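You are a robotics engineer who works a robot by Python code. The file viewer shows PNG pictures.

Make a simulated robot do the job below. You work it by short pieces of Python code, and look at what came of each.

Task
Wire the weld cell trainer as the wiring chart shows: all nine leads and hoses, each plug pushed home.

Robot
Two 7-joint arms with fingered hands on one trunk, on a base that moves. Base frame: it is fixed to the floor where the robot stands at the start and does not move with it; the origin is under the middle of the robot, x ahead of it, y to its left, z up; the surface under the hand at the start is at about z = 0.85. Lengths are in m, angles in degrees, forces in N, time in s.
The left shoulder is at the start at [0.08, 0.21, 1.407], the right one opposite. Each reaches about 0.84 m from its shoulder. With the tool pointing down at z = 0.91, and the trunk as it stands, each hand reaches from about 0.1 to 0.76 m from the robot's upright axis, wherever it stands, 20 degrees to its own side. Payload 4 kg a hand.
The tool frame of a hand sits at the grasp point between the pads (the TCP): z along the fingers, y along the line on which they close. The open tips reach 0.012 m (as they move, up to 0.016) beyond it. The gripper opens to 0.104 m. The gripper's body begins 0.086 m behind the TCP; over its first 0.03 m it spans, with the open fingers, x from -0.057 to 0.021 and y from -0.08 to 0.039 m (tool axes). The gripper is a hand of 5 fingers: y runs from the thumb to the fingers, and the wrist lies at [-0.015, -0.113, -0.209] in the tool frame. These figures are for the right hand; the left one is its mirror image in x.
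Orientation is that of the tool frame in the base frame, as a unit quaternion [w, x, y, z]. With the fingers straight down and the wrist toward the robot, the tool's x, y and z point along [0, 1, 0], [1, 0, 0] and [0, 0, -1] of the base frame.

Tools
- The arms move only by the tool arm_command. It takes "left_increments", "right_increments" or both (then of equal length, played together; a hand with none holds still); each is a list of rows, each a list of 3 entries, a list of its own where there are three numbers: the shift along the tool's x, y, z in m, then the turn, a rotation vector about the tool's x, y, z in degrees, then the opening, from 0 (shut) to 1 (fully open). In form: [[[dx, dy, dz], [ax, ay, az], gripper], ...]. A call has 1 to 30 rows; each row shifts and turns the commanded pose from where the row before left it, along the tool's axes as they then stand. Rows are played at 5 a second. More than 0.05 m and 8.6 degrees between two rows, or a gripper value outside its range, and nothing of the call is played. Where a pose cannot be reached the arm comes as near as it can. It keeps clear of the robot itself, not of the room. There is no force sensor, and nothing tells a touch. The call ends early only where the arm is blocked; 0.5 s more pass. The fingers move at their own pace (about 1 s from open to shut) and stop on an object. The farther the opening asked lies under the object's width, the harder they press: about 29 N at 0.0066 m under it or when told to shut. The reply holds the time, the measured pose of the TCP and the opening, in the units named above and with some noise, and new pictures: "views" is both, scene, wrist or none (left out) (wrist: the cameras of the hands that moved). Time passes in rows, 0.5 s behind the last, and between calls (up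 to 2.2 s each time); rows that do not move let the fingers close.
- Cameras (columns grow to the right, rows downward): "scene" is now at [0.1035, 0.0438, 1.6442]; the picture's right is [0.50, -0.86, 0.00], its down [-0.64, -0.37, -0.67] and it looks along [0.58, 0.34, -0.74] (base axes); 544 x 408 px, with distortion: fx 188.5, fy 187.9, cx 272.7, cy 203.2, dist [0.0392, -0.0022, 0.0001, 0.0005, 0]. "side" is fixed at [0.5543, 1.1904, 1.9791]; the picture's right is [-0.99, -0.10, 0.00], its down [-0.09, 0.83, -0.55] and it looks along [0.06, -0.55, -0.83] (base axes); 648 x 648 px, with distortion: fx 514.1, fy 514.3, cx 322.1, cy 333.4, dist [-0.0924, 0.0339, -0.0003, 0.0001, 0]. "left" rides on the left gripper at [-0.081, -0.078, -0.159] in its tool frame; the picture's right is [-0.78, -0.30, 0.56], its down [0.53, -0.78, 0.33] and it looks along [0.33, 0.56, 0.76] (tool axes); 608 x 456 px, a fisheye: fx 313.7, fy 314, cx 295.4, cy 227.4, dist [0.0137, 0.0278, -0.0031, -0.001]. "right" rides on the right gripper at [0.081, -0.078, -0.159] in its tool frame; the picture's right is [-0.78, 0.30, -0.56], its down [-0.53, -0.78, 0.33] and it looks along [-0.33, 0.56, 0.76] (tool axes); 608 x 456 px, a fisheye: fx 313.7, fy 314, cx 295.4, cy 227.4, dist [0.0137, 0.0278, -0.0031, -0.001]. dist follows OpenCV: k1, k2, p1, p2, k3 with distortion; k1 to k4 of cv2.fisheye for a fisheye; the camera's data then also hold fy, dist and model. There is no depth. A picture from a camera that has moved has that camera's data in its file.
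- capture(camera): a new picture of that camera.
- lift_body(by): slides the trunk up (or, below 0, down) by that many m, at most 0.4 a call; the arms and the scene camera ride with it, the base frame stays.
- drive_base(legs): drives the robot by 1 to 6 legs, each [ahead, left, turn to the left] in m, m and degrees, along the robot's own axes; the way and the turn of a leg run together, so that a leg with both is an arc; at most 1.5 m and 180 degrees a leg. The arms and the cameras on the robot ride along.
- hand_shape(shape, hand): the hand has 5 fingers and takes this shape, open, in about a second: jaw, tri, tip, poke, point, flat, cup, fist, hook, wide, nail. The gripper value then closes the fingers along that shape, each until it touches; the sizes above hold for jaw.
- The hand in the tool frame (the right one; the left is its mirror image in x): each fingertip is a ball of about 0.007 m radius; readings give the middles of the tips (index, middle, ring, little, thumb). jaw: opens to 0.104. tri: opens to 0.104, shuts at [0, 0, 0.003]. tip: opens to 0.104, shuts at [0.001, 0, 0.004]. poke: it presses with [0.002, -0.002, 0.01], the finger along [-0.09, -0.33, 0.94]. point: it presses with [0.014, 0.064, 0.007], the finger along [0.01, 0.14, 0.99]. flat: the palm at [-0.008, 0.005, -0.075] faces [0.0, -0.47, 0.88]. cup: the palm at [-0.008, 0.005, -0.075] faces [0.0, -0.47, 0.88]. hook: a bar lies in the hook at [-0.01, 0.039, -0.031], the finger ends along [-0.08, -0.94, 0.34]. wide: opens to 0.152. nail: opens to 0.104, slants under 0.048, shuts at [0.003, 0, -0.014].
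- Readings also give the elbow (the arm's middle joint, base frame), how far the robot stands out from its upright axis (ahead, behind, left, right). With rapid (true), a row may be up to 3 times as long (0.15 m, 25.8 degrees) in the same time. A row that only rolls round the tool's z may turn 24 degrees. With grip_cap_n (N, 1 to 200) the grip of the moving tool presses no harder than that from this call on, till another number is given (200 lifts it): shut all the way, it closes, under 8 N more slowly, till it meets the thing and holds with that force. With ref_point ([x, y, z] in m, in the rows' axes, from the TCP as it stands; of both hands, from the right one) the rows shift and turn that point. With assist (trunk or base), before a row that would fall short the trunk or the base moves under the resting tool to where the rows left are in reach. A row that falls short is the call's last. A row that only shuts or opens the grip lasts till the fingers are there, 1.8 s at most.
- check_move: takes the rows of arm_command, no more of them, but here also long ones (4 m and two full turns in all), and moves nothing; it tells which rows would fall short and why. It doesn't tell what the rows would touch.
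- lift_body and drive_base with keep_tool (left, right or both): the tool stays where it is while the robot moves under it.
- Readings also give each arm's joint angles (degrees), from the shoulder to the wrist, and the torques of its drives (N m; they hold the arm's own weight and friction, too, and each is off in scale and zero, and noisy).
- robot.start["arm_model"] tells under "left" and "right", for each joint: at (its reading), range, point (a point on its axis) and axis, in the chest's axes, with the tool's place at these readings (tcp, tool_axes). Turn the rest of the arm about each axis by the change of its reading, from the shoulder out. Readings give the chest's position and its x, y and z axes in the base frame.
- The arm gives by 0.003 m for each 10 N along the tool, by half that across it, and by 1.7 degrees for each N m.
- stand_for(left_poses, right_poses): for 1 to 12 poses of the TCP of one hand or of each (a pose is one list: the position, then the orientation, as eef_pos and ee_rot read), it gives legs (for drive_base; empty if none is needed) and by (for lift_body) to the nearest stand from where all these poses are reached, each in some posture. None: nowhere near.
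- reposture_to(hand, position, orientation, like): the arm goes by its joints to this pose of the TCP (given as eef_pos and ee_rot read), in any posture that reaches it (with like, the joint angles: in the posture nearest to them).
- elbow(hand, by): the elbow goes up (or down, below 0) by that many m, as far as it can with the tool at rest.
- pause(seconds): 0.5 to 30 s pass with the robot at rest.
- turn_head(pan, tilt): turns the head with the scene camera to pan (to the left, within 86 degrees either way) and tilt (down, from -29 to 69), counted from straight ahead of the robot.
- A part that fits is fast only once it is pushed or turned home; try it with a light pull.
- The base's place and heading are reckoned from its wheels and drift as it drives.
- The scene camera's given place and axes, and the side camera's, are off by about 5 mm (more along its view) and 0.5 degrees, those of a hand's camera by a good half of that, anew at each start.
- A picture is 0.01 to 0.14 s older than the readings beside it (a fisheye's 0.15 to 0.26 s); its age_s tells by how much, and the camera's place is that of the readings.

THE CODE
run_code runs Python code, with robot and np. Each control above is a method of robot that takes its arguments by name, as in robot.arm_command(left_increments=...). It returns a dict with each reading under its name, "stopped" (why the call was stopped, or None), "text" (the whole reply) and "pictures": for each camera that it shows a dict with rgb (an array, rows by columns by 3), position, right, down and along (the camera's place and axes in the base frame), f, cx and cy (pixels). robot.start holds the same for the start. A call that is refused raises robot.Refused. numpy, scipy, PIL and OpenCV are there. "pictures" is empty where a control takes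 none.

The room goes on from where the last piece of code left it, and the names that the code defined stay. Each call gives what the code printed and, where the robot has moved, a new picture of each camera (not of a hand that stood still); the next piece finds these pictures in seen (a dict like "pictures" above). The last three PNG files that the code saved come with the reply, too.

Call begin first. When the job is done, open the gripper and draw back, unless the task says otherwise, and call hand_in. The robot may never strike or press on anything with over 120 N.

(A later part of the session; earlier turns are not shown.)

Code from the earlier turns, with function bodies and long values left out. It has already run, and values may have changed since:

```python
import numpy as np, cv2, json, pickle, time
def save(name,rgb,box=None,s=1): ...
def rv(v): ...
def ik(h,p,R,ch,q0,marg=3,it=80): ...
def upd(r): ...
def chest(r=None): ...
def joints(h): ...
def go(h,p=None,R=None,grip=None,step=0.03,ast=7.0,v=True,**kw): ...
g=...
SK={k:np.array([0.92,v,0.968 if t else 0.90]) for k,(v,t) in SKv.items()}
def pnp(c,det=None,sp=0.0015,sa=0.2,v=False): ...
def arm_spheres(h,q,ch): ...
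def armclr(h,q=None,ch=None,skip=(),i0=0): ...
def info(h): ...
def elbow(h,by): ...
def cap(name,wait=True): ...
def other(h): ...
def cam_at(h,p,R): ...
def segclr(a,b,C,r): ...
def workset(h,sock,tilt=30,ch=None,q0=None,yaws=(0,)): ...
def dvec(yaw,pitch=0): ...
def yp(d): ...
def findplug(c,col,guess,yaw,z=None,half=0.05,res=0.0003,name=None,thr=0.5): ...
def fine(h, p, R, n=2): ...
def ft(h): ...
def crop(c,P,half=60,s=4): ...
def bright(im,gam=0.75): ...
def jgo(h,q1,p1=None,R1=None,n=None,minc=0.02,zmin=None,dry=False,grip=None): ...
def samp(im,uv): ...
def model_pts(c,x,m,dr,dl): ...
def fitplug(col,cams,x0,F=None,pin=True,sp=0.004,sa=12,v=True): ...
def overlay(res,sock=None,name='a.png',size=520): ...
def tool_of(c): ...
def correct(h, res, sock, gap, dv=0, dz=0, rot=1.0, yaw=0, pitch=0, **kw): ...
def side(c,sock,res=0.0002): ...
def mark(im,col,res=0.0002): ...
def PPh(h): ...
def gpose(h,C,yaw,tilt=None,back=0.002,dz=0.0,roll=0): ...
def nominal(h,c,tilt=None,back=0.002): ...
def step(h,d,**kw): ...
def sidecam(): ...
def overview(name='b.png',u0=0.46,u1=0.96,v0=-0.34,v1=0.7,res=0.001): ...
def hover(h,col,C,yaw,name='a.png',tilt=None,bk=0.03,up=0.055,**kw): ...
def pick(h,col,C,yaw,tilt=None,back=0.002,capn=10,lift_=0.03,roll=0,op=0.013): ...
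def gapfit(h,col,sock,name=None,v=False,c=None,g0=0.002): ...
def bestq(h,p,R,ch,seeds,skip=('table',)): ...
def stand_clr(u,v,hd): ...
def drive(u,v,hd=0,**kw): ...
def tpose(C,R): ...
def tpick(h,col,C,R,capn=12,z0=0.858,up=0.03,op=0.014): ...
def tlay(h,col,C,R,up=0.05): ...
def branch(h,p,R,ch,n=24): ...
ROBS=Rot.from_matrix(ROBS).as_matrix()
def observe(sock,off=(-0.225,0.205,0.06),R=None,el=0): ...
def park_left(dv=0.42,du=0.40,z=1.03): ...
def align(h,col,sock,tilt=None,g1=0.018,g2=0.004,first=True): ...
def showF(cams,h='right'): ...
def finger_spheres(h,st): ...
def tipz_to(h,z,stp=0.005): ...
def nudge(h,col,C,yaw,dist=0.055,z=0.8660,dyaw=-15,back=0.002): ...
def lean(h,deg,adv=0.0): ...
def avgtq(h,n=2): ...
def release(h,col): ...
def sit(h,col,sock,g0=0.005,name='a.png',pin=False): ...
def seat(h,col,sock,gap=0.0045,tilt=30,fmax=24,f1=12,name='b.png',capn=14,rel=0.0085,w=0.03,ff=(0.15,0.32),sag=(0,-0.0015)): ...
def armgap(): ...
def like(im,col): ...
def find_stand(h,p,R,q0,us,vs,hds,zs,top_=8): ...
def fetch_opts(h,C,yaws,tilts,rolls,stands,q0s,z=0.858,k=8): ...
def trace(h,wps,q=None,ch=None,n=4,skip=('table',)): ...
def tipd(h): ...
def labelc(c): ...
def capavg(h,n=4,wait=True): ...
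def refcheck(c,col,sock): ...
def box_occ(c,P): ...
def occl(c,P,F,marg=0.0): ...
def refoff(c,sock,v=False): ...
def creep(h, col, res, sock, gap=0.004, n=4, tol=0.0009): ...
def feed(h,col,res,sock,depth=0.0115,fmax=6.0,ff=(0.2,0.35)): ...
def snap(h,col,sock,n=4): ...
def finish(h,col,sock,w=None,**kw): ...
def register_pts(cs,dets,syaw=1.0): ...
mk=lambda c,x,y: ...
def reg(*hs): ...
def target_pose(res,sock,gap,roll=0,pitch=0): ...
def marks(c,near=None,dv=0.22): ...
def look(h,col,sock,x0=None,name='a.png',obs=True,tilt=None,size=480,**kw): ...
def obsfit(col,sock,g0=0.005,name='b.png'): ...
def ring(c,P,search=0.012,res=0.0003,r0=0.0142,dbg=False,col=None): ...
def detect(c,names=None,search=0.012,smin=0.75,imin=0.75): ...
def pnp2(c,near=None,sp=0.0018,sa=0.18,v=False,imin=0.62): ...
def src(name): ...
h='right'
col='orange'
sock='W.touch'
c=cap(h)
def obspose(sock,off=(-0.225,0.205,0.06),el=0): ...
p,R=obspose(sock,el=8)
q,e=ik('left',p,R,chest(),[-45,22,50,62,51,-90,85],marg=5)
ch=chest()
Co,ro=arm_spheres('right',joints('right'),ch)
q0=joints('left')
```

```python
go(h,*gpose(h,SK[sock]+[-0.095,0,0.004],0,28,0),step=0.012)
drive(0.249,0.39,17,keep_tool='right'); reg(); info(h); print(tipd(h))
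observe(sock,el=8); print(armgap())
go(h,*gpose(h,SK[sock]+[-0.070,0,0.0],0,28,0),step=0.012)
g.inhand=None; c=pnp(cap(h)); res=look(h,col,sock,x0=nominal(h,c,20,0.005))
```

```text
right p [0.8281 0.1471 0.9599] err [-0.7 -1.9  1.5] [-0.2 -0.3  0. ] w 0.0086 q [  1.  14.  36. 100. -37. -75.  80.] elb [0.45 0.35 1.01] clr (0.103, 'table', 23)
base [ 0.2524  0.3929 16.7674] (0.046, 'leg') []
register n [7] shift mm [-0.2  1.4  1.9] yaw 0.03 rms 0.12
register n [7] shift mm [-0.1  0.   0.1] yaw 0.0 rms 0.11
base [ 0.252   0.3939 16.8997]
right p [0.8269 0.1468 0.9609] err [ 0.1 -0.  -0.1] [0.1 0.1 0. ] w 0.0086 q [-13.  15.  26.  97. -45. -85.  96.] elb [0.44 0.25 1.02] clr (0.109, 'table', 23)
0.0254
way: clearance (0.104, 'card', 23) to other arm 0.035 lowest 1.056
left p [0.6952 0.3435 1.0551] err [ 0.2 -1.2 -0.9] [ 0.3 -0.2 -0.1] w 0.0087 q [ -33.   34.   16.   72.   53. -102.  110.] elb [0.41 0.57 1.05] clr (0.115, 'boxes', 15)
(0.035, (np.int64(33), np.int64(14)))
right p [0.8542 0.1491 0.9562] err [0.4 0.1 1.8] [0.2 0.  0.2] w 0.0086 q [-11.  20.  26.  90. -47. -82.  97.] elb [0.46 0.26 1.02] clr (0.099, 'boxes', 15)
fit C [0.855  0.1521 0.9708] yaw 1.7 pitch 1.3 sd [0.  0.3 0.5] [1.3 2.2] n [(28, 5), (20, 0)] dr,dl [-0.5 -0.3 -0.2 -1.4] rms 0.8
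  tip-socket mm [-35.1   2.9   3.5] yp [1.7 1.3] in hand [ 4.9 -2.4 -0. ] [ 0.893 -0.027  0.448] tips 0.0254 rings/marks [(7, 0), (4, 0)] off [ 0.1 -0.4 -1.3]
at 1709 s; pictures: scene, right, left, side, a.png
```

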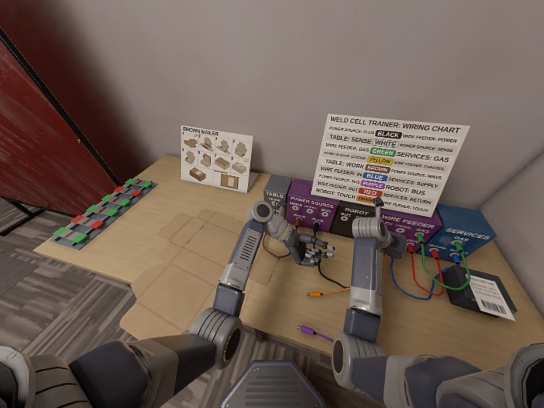

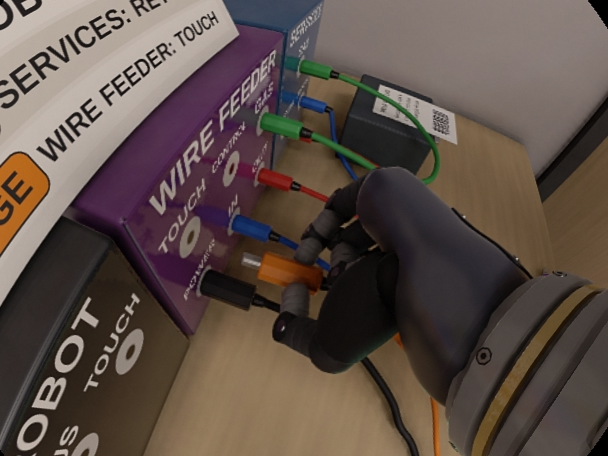

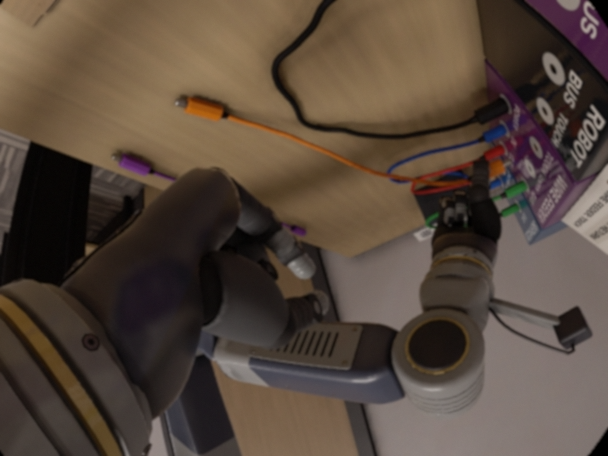

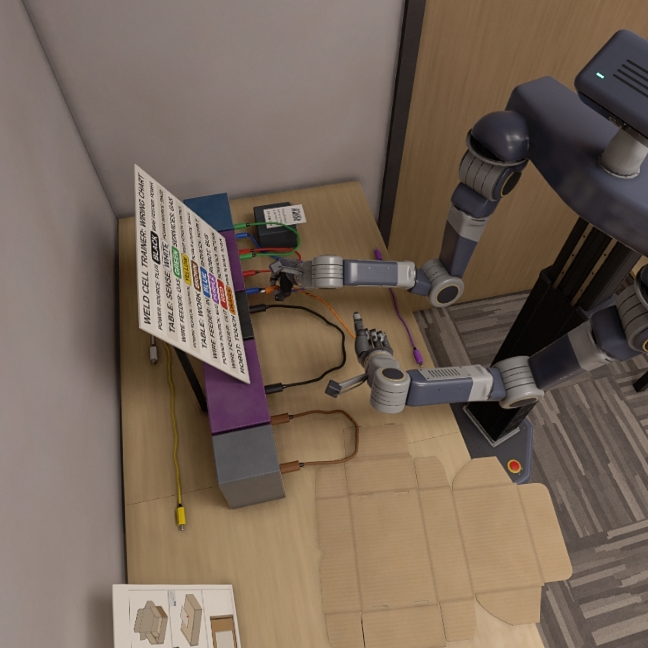

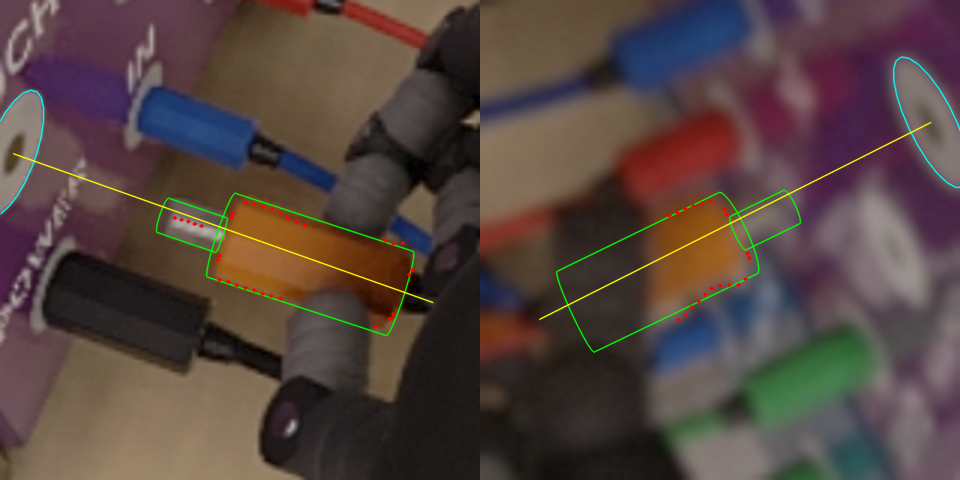

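```python
correct(h,res,sock,0.020,rot=0.5); res=look(h,col,sock,name=None)
res=creep(h,col,res,sock,gap=0.006); print(armclr(h,skip=('table',)),armgap())
```

```text
correct: turn 1.1 shift [14.8 -2.5 -3.2]
right p [0.8689 0.1463 0.9521] err [ 0.3 -0.2  0.8] [-0.   0.3  0.1] w 0.0086 q [-10.  23.  26.  86. -48. -82.  97.] elb [0.48 0.27 1.03] clr (0.083, 'boxes', 12)
fit C [0.8689 0.1481 0.9655] yaw 2.0 pitch 3.1 sd [0.1 0.3 0.5] [1.1 2.2] n [(29, 5), (16, 0)] dr,dl [-0.2 -0.5 -1.  -0.9] rms 0.78
  tip-socket mm [-21.2  -0.9  -0.9] yp [2.  3.1] in hand [ 4.2 -1.2  1.6] [ 0.913 -0.047  0.406] tips 0.0254 rings/marks [(5, 0), (3, 1)] off [-0.5 -0.4 -0.8]
  tip-socket mm [-14.   -2.3   1.3] yp [-1.5  4.1] in hand [ 4.8 -0.9  1.6] [0.921 0.013 0.39 ] tips 0.0248 rings/marks [(4, 0), (4, 0)] off [ 0.1 -0.  -0.7]
  tip-socket mm [-7.4  7.5  1.1] yp [11.2  7. ] in hand [ 5.8 -1.3  2. ] [ 0.921 -0.206  0.332] tips 0.0255 rings/marks [(3, 3), (2, 0)] off [-0.2 -0.5 -1.3]
  tip-socket mm [-5.8  0.5  0.9] yp [10.3  8.4] in hand [ 6.1 -1.2  2.3] [ 0.931 -0.19   0.31 ] tips 0.0255 rings/marks [(4, 0), (2, 1)] off [-1.1 -0.2 -2.2]
  tip-socket mm [-4.9 -2.6  2.9] yp [ 5.1 11.4] in hand [ 6.9 -0.8  2.3] [ 0.959 -0.1    0.266] tips 0.0253 rings/marks [(2, 4), (3, 0)] off [-1.  -0.2 -2. ]
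(0.034, 'boxes', 0) (0.032, (np.int64(33), np.int64(27)))
at 1716 s; pictures: scene, right, side, a.png
```

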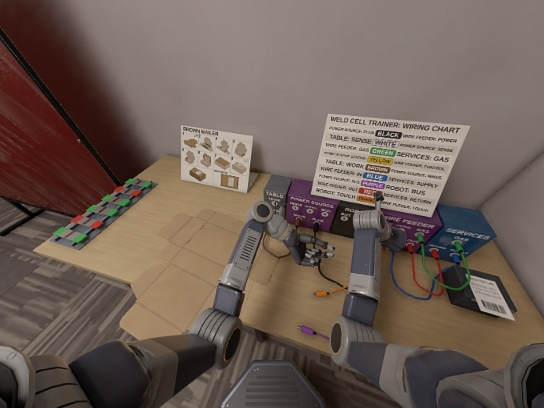

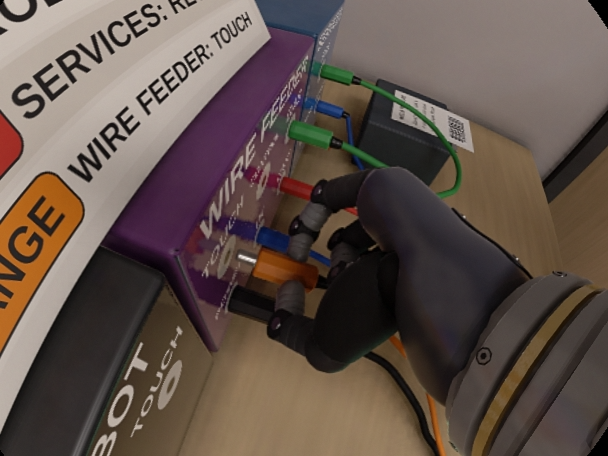

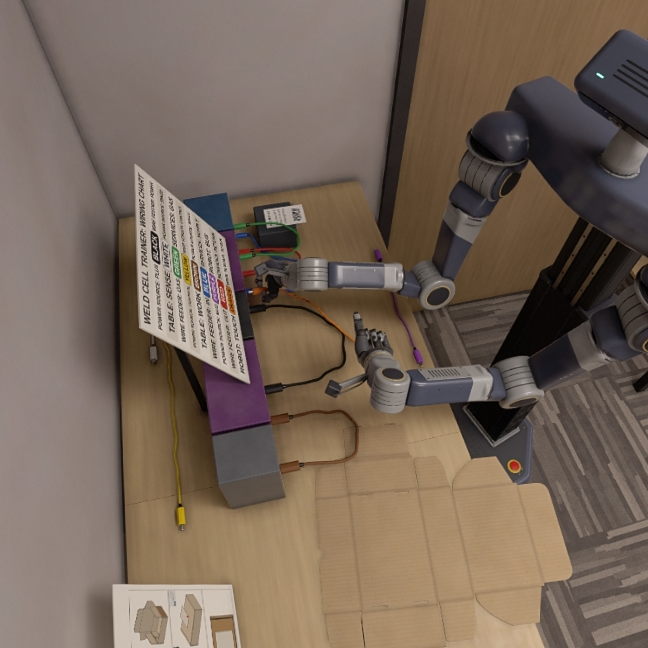

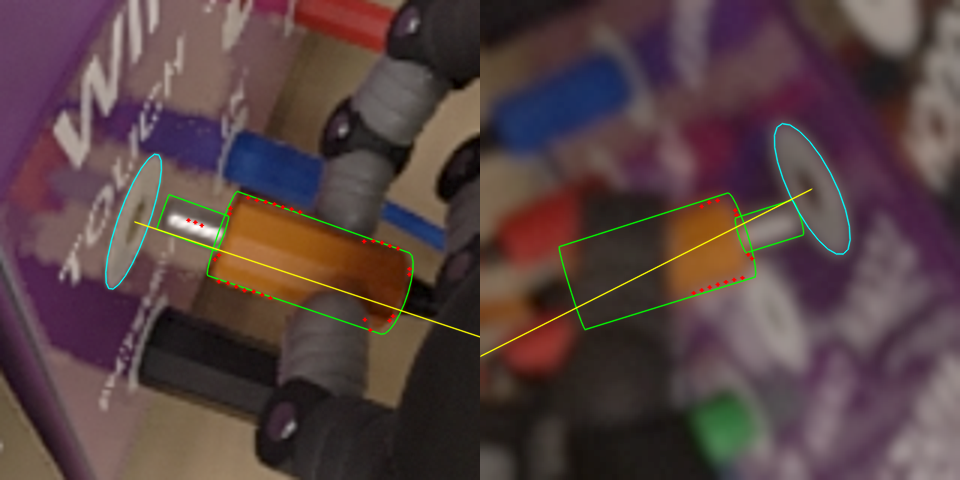

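```python
step(h,[-0.006,0,0],step=0.003)
for k in range(2):
    g.inhand=None; c=pnp(cap(h)); res=look(h,col,sock,x0=nominal(h,c,21,0.006),size=640)
print(src('fitplug')[1]); print(src('like')[1])
```

```text
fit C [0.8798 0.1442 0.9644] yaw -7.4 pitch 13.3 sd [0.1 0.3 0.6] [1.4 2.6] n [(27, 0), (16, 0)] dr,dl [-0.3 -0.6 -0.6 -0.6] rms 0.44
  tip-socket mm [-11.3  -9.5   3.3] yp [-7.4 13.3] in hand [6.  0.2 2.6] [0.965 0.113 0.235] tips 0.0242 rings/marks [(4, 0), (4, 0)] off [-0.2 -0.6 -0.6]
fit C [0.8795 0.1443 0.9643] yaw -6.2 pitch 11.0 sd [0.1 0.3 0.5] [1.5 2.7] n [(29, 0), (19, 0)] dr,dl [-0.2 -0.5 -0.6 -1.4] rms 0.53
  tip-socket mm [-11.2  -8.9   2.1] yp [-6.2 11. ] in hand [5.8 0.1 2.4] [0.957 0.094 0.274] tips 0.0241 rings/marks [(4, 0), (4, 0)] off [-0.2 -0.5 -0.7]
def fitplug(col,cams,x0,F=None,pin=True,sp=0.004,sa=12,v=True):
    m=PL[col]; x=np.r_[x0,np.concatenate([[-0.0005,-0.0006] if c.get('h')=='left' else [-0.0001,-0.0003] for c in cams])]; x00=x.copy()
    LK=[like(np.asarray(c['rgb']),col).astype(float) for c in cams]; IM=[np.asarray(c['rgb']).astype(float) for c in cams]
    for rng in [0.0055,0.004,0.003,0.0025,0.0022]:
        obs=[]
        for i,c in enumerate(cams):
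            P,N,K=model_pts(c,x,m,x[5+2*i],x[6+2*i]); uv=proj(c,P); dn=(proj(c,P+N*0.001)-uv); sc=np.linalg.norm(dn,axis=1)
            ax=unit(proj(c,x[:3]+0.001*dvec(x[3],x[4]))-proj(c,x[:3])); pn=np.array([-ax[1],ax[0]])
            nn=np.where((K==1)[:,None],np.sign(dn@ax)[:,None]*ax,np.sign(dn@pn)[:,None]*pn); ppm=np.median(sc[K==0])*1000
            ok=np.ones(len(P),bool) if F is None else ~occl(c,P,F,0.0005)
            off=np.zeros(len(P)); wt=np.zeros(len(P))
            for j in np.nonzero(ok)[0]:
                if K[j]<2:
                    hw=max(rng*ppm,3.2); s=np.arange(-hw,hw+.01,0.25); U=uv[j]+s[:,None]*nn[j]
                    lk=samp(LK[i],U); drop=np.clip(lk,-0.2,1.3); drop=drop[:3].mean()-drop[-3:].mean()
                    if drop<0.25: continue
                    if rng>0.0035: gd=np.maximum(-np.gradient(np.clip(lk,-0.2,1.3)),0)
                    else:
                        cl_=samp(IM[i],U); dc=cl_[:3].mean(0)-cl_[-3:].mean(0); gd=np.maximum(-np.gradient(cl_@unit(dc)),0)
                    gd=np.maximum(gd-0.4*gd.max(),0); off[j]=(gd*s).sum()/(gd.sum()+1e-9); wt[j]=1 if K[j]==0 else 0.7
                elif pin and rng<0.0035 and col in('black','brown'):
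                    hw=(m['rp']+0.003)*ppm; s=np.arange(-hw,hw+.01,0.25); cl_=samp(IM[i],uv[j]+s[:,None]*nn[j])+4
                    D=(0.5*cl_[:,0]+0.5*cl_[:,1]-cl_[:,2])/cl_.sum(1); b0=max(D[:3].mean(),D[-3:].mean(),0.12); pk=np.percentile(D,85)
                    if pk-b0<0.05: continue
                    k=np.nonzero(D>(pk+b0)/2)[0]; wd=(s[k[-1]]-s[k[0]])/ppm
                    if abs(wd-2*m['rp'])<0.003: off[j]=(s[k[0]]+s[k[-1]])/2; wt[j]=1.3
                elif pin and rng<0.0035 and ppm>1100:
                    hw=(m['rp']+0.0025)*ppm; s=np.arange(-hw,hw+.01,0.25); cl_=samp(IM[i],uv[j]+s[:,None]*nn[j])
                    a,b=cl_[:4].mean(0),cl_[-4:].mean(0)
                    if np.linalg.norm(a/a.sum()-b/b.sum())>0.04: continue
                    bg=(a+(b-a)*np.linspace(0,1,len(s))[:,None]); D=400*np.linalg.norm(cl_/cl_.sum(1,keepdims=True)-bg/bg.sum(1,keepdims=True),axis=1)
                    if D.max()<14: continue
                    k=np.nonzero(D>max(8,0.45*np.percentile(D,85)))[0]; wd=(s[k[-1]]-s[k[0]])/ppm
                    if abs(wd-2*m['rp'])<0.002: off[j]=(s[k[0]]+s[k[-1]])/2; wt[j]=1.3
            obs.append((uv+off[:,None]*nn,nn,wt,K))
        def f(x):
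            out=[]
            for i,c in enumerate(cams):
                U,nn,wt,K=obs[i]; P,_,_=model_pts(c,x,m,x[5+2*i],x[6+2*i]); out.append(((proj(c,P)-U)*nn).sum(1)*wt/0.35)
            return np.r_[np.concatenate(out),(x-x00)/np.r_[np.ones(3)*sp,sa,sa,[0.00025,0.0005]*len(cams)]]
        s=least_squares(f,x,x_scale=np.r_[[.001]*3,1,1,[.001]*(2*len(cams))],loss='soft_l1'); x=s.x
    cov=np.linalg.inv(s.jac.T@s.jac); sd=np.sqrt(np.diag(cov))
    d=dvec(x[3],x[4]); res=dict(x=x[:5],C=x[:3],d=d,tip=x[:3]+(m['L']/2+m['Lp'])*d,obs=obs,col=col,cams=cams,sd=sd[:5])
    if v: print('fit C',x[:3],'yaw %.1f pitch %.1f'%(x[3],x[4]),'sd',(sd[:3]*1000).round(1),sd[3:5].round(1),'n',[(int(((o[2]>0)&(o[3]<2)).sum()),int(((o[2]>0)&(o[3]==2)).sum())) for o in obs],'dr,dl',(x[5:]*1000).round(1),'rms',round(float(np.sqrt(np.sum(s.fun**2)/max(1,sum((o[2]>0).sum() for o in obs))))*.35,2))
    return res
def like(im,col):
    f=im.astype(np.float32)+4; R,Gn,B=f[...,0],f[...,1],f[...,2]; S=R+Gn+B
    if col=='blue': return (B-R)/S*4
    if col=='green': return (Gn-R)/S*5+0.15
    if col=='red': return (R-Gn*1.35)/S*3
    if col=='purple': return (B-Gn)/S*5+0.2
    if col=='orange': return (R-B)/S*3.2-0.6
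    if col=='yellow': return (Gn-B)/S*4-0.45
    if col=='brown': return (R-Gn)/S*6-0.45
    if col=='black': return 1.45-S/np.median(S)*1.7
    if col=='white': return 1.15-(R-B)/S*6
at 1718 s; pictures: scene, right, side, a.png
```

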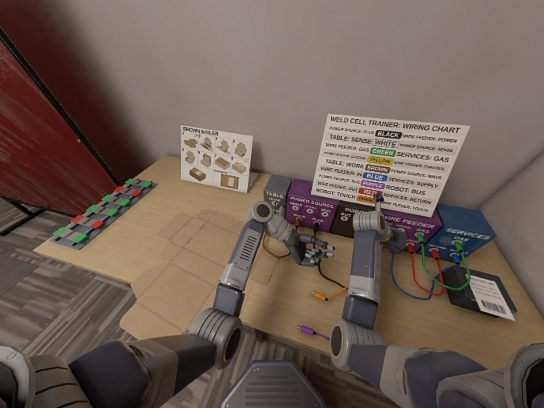

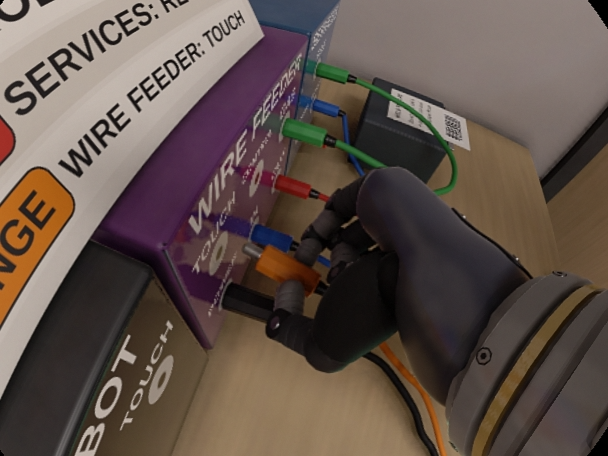

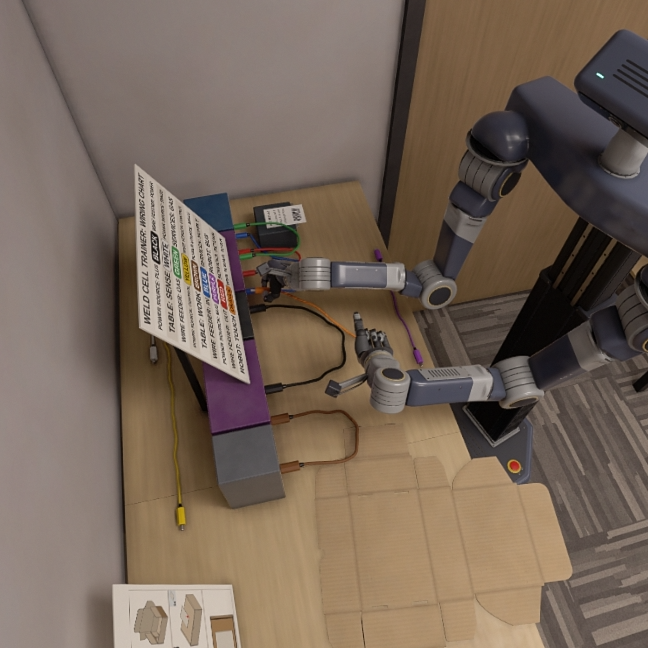

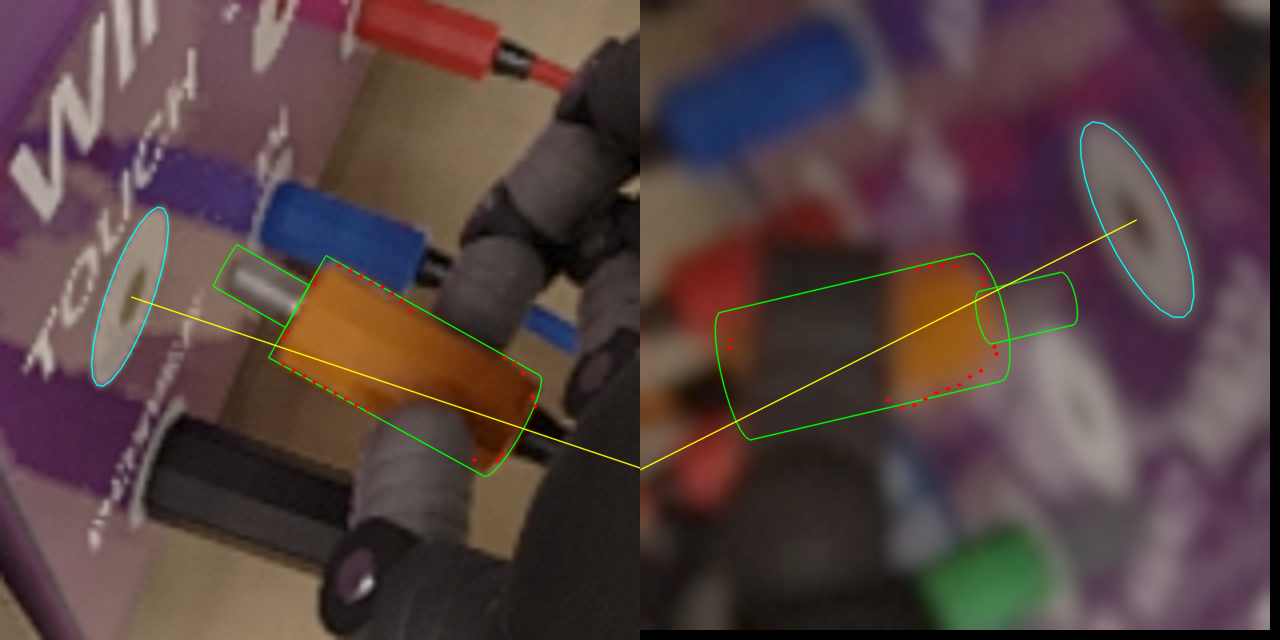

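```python
ims=[]
for k in range(4):
    upd(robot.pause(seconds=0.5)); c=cap(h); print(np.array(g.st['right_fingertips']).round(4).tolist(),tipd(h))
    ims.append(cv2.resize(np.asarray(c['rgb'])[170:360,220:400],None,fx=2,fy=2,interpolation=cv2.INTER_CUBIC))
save('a.png',bright(np.hstack(ims))); overview()
```

```text
[[0.003, 0.0101, -0.0129], [-0.0092, -0.0027, -0.0589], [-0.025, -0.0042, -0.0659], [-0.0371, -0.005, -0.0707], [0.0029, -0.0137, -0.0149]] 0.0239
[[0.003, 0.0101, -0.0129], [-0.0092, -0.0027, -0.0589], [-0.025, -0.0042, -0.0659], [-0.0371, -0.005, -0.0707], [0.0029, -0.0137, -0.0149]] 0.0239
[[0.003, 0.0101, -0.0129], [-0.0092, -0.0027, -0.0589], [-0.025, -0.0042, -0.0659], [-0.0371, -0.005, -0.0707], [0.0029, -0.0137, -0.0149]] 0.0239
[[0.003, 0.0101, -0.0129], [-0.0092, -0.0027, -0.0589], [-0.025, -0.0042, -0.0659], [-0.0371, -0.005, -0.0707], [0.001, -0.0137, -0.0155]] 0.024
at 1723 s; pictures: scene, side, a.png, b.png
```

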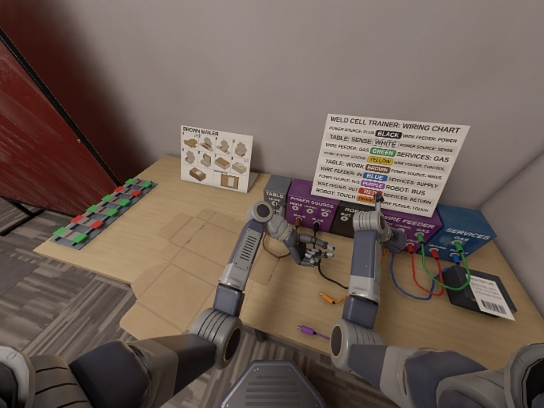

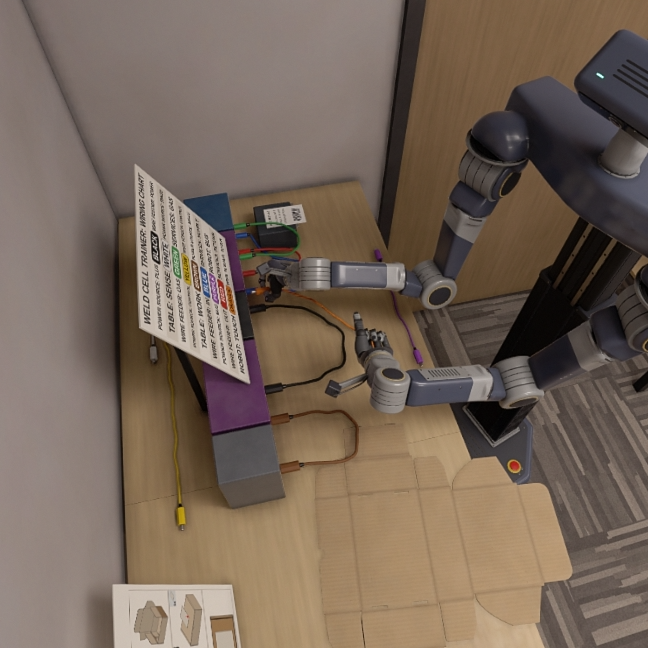

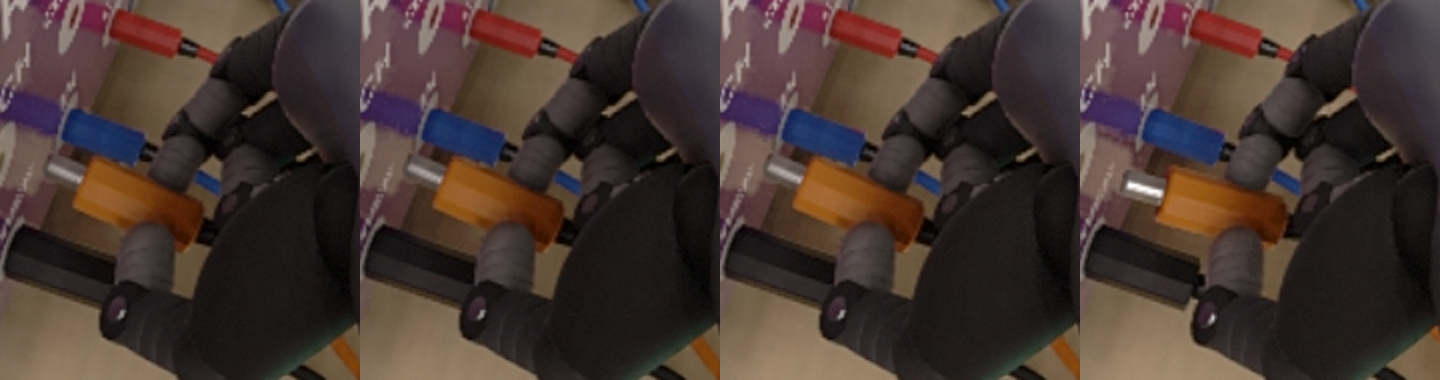

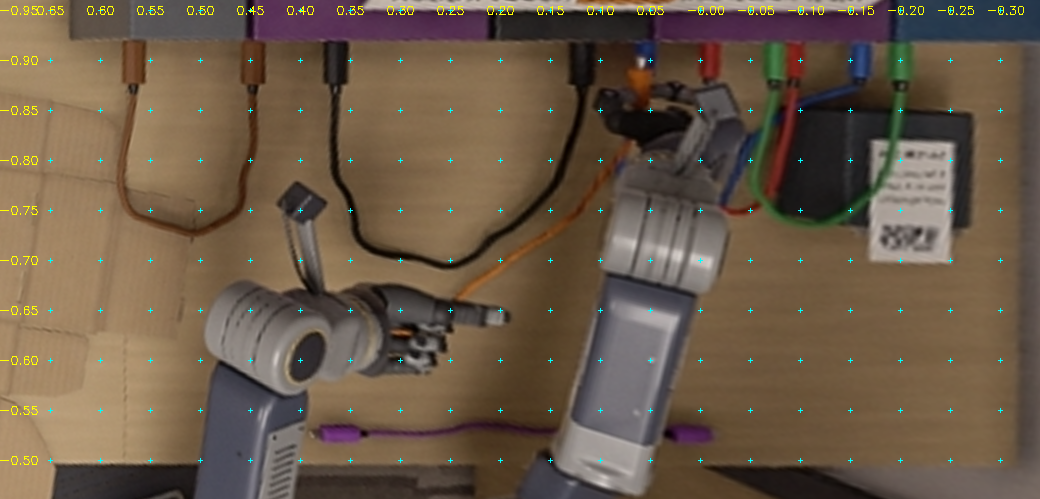

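```python
ims=[]
for k in range(8):
    upd(robot.pause(seconds=0.7)); c=cap(h); f=np.array(g.st['right_fingertips']); print(f[[0,4]].round(4).tolist(),tipd(h),g.st.get('time'))
    ims.append(cv2.resize(np.asarray(c['rgb'])[200:340,220:380],None,fx=2,fy=2,interpolation=cv2.INTER_CUBIC))
save('a.png',bright(np.vstack([np.hstack(ims[:4]),np.hstack(ims[4:])])))
```

```text
[[0.0057, 0.0107, -0.013], [0.0021, -0.0134, -0.0159]] 0.0245 None
[[0.0029, 0.0107, -0.0131], [0.0041, -0.0139, -0.0149]] 0.0247 None
[[0.0029, 0.0107, -0.0131], [0.0041, -0.0139, -0.0149]] 0.0247 None
[[0.0029, 0.0107, -0.0131], [0.0018, -0.0138, -0.0149]] 0.0246 None
[[0.0029, 0.0107, -0.0131], [0.0018, -0.0138, -0.0149]] 0.0246 None
[[0.0029, 0.0107, -0.0131], [0.0018, -0.0138, -0.0149]] 0.0246 None
[[0.0029, 0.0107, -0.0131], [0.0018, -0.0138, -0.0149]] 0.0246 None
[[0.0029, 0.0107, -0.0131], [0.0018, -0.0138, -0.0149]] 0.0246 None
at 1733 s; pictures: scene, side, a.png
```

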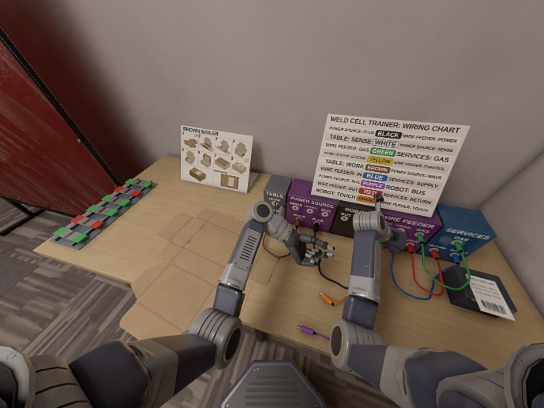

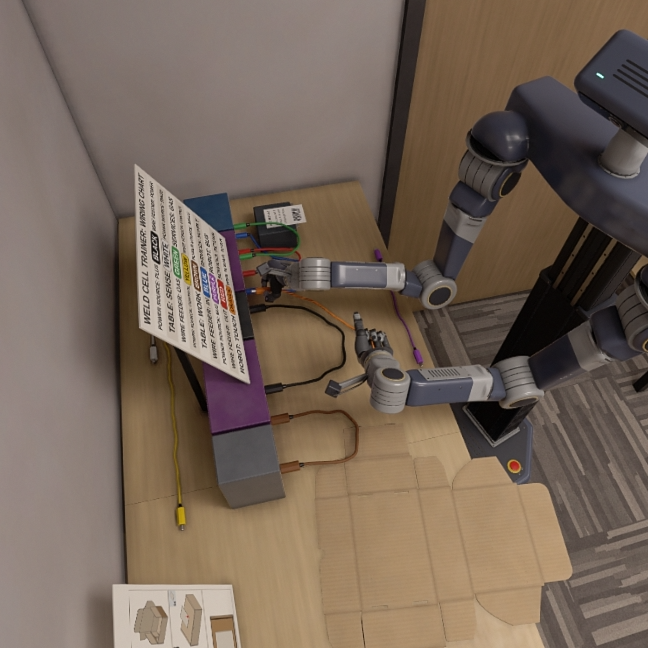

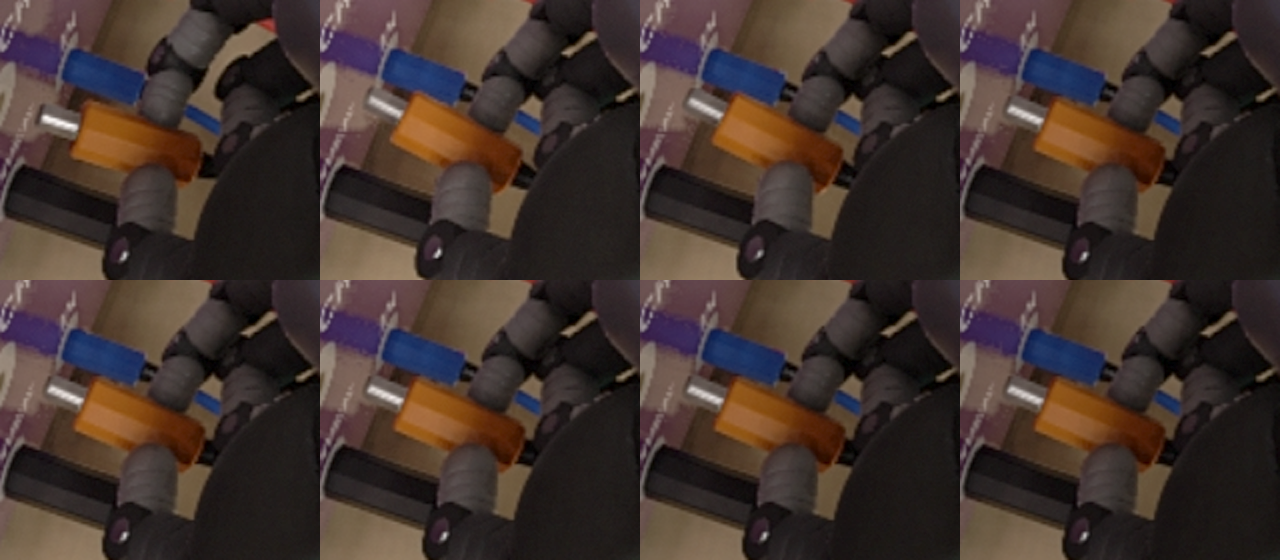

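```python
go(h,grip=0.0,grip_cap_n=10,v=False)
for k in range(3):
    upd(robot.pause(seconds=0.7)); f=np.array(g.st['right_fingertips']); print(f[[0,4]].round(4).tolist(),tipd(h))
g.inhand=None; c=pnp(cap(h)); res=look(h,col,sock,x0=nominal(h,c,18,0.006),size=560)
```

```text
[[0.004, 0.0106, -0.0134], [0.001, -0.0139, -0.015]] 0.0247
[[0.004, 0.0106, -0.0134], [0.001, -0.0139, -0.015]] 0.0247
[[0.004, 0.0106, -0.0134], [0.001, -0.0139, -0.015]] 0.0247
fit C [0.8777 0.1459 0.965 ] yaw 1.4 pitch 9.4 sd [0.1 0.2 0.4] [1.1 2.2] n [(29, 5), (18, 0)] dr,dl [-0.  -1.1 -0.6 -0.7] rms 0.53
  tip-socket mm [-12.7  -3.4   1.9] yp [1.4 9.4] in hand [ 4.4 -1.4  1.1] [ 0.952 -0.037  0.304] tips 0.0255 rings/marks [(4, 0), (4, 0)] off [-0.2 -0.5 -0.6]
at 1737 s; pictures: scene, side, a.png
```

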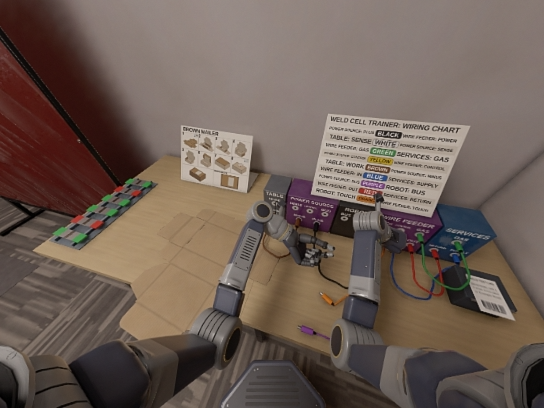

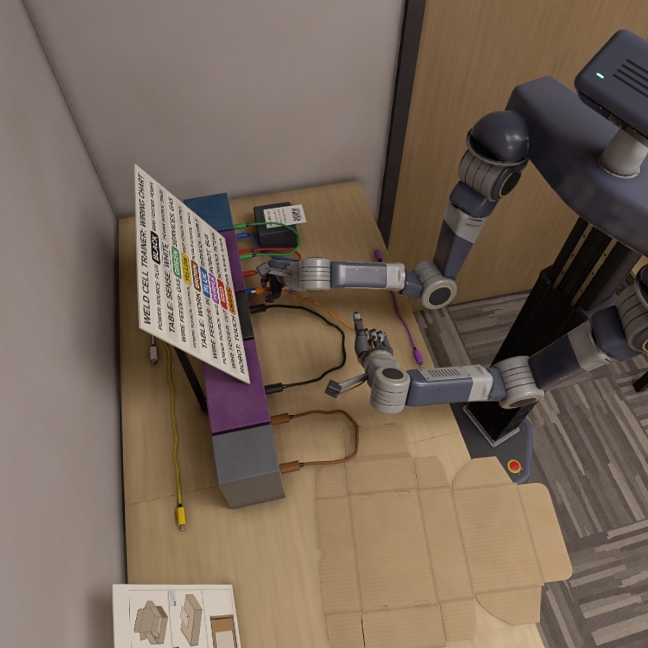

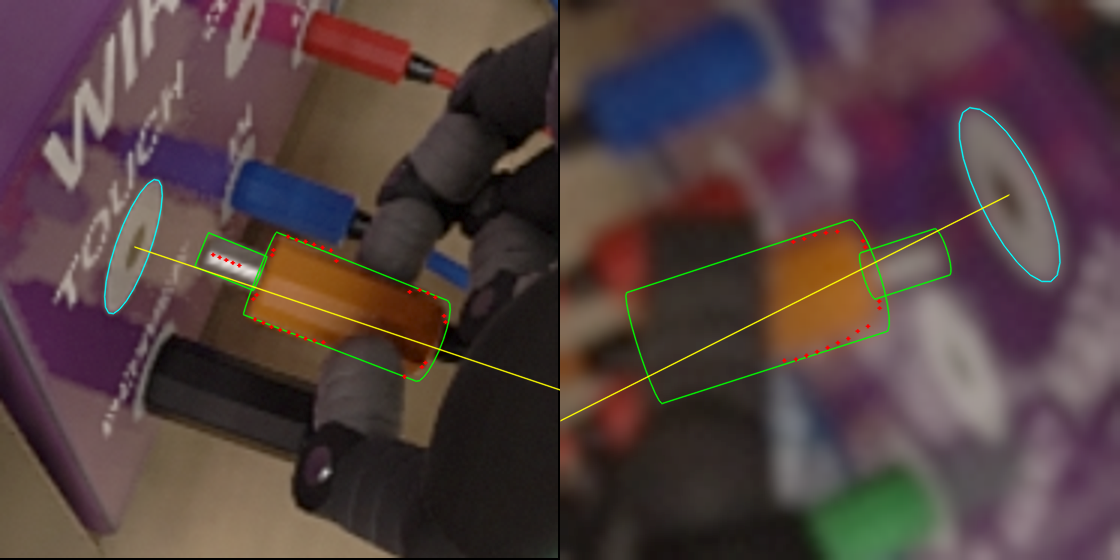

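```python
correct(h,res,sock,0.012,rot=0.6); res=look(h,col,sock,name=None); print(ft(h))
res=creep(h,col,res,sock,gap=0.005,n=3); print(armclr(h,skip=('table',)),armgap(),ft(h))
```

```text
correct: turn 5.7 shift [-1.1  3.8  1.2]
right p [0.876  0.1479 0.9523] err [0.7 1.2 1.6] [-0.2  0.  -0.2] w 0.0086 q [ -8.  29.  26.  81. -50. -86.  94.] elb [0.5  0.28 1.04] clr (0.063, 'chart', 15)
fit C [0.8771 0.1482 0.9637] yaw 2.1 pitch 7.5 sd [0.2 0.3 0.6] [1.3 2.4] n [(29, 5), (17, 0)] dr,dl [-0.1 -1.2 -0.6  0.2] rms 0.57
  tip-socket mm [-13.2  -0.7  -0.4] yp [2.1 7.5] in hand [ 3.4 -0.4  2.9] [ 0.967 -0.067  0.244] tips 0.0255 rings/marks [(3, 4), (4, 0)] off [-0.7 -1.1 -0.8]
(0.0086, [0.004, 0.0106, -0.0134], [0.0015, -0.0147, -0.0147])
  tip-socket mm [-7.1 -0.4 -2.9] yp [-1.1  1. ] in hand [ 4.2 -1.1  1.7] [ 0.936 -0.014  0.353] tips 0.0255 rings/marks [(1, 4), (3, 0)] off [-0.5 -0.7 -0.8]
  tip-socket mm [-3.7 -0.8 -0.1] yp [-0.3  2.9] in hand [ 3.9 -0.8  2.2] [ 0.946 -0.027  0.322] tips 0.0255 rings/marks [(0, 4), (2, 2)] off [-0.8  0.2 -1.9]
(0.031, 'boxes', 3) (0.029, (np.int64(33), np.int64(27))) (0.0086, [0.004, 0.0106, -0.0134], [0.0015, -0.0147, -0.0147])
at 1741 s; pictures: scene, right, side, a.png
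```

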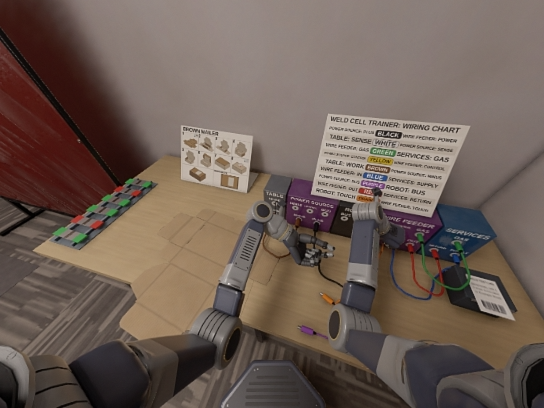

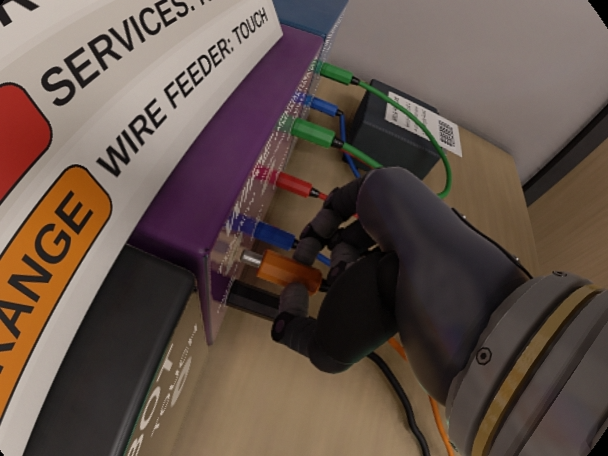

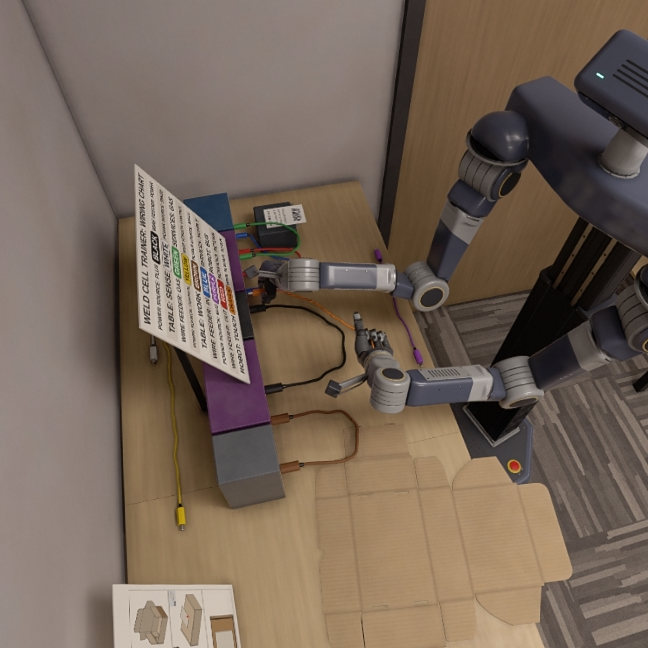

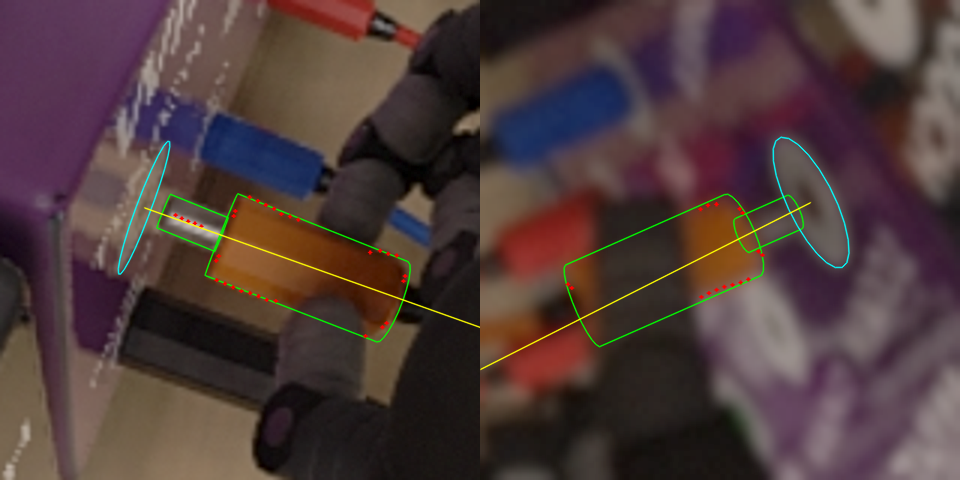

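```python
feed(h,col,res,sock,depth=0.0095); gl,r=obsfit(col,sock); print(armclr(h,skip=('table',)))
```

```text
feed [(-2.3, 0.3, 0.7, -0.0), (-0.8, -0.8, -0.4, -0.2), (0.9, 0.6, -0.5, 1.4), (3.2, -0.5, 0.0, 1.5), (4.3, -0.1, 0.6, 2.1), (6.3, -1.0, 0.2, 2.6), (7.2, 0.2, 0.9, 3.7), (8.6, 0.9, 2.3, 4.9), (9.1, 0.6, 2.4, 6.6)] 0.026
  obs front [-4.7 -0.2  1. ] pitch 0.8
(0.018, 'boxes', 3)
at 1748 s; pictures: scene, right, side, b.png
```

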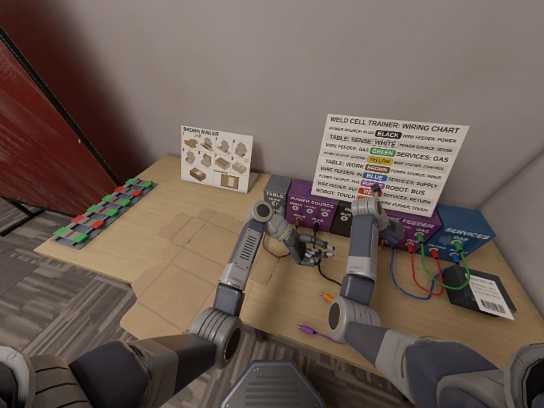

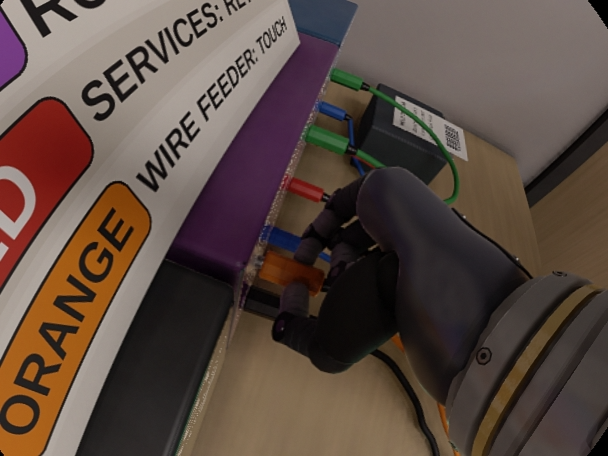

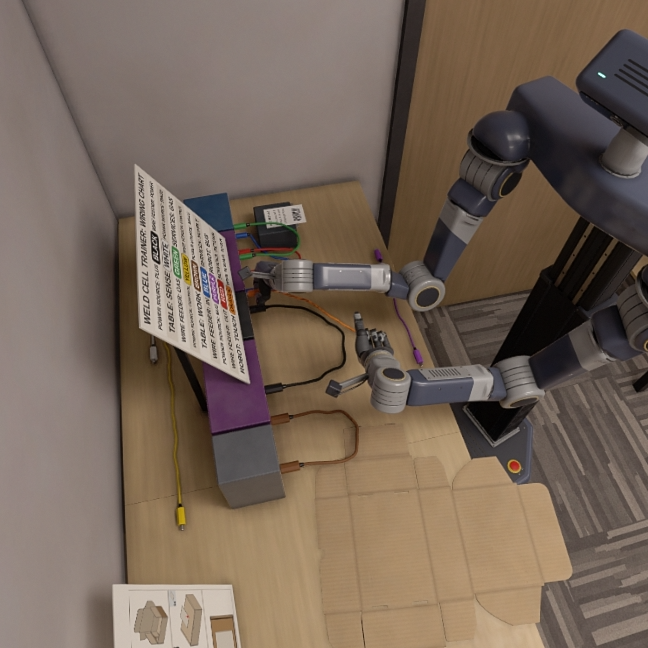

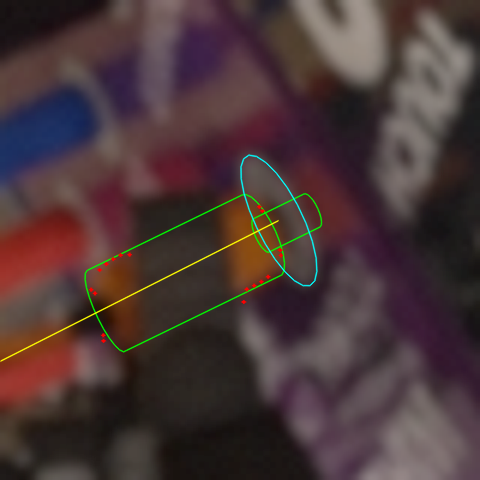

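```python
gl=snap(h,col,sock,3); print(gl,armclr(h,skip=('table',)))
```

```text
obs front [-0.4  0.1  0.5] pitch 1.2
  +F [-2.1  0.8  1.2] 0.026
0.00041319392460303916 (0.016, 'boxes', 3)
at 1749 s; pictures: scene, right, side, b.png
```

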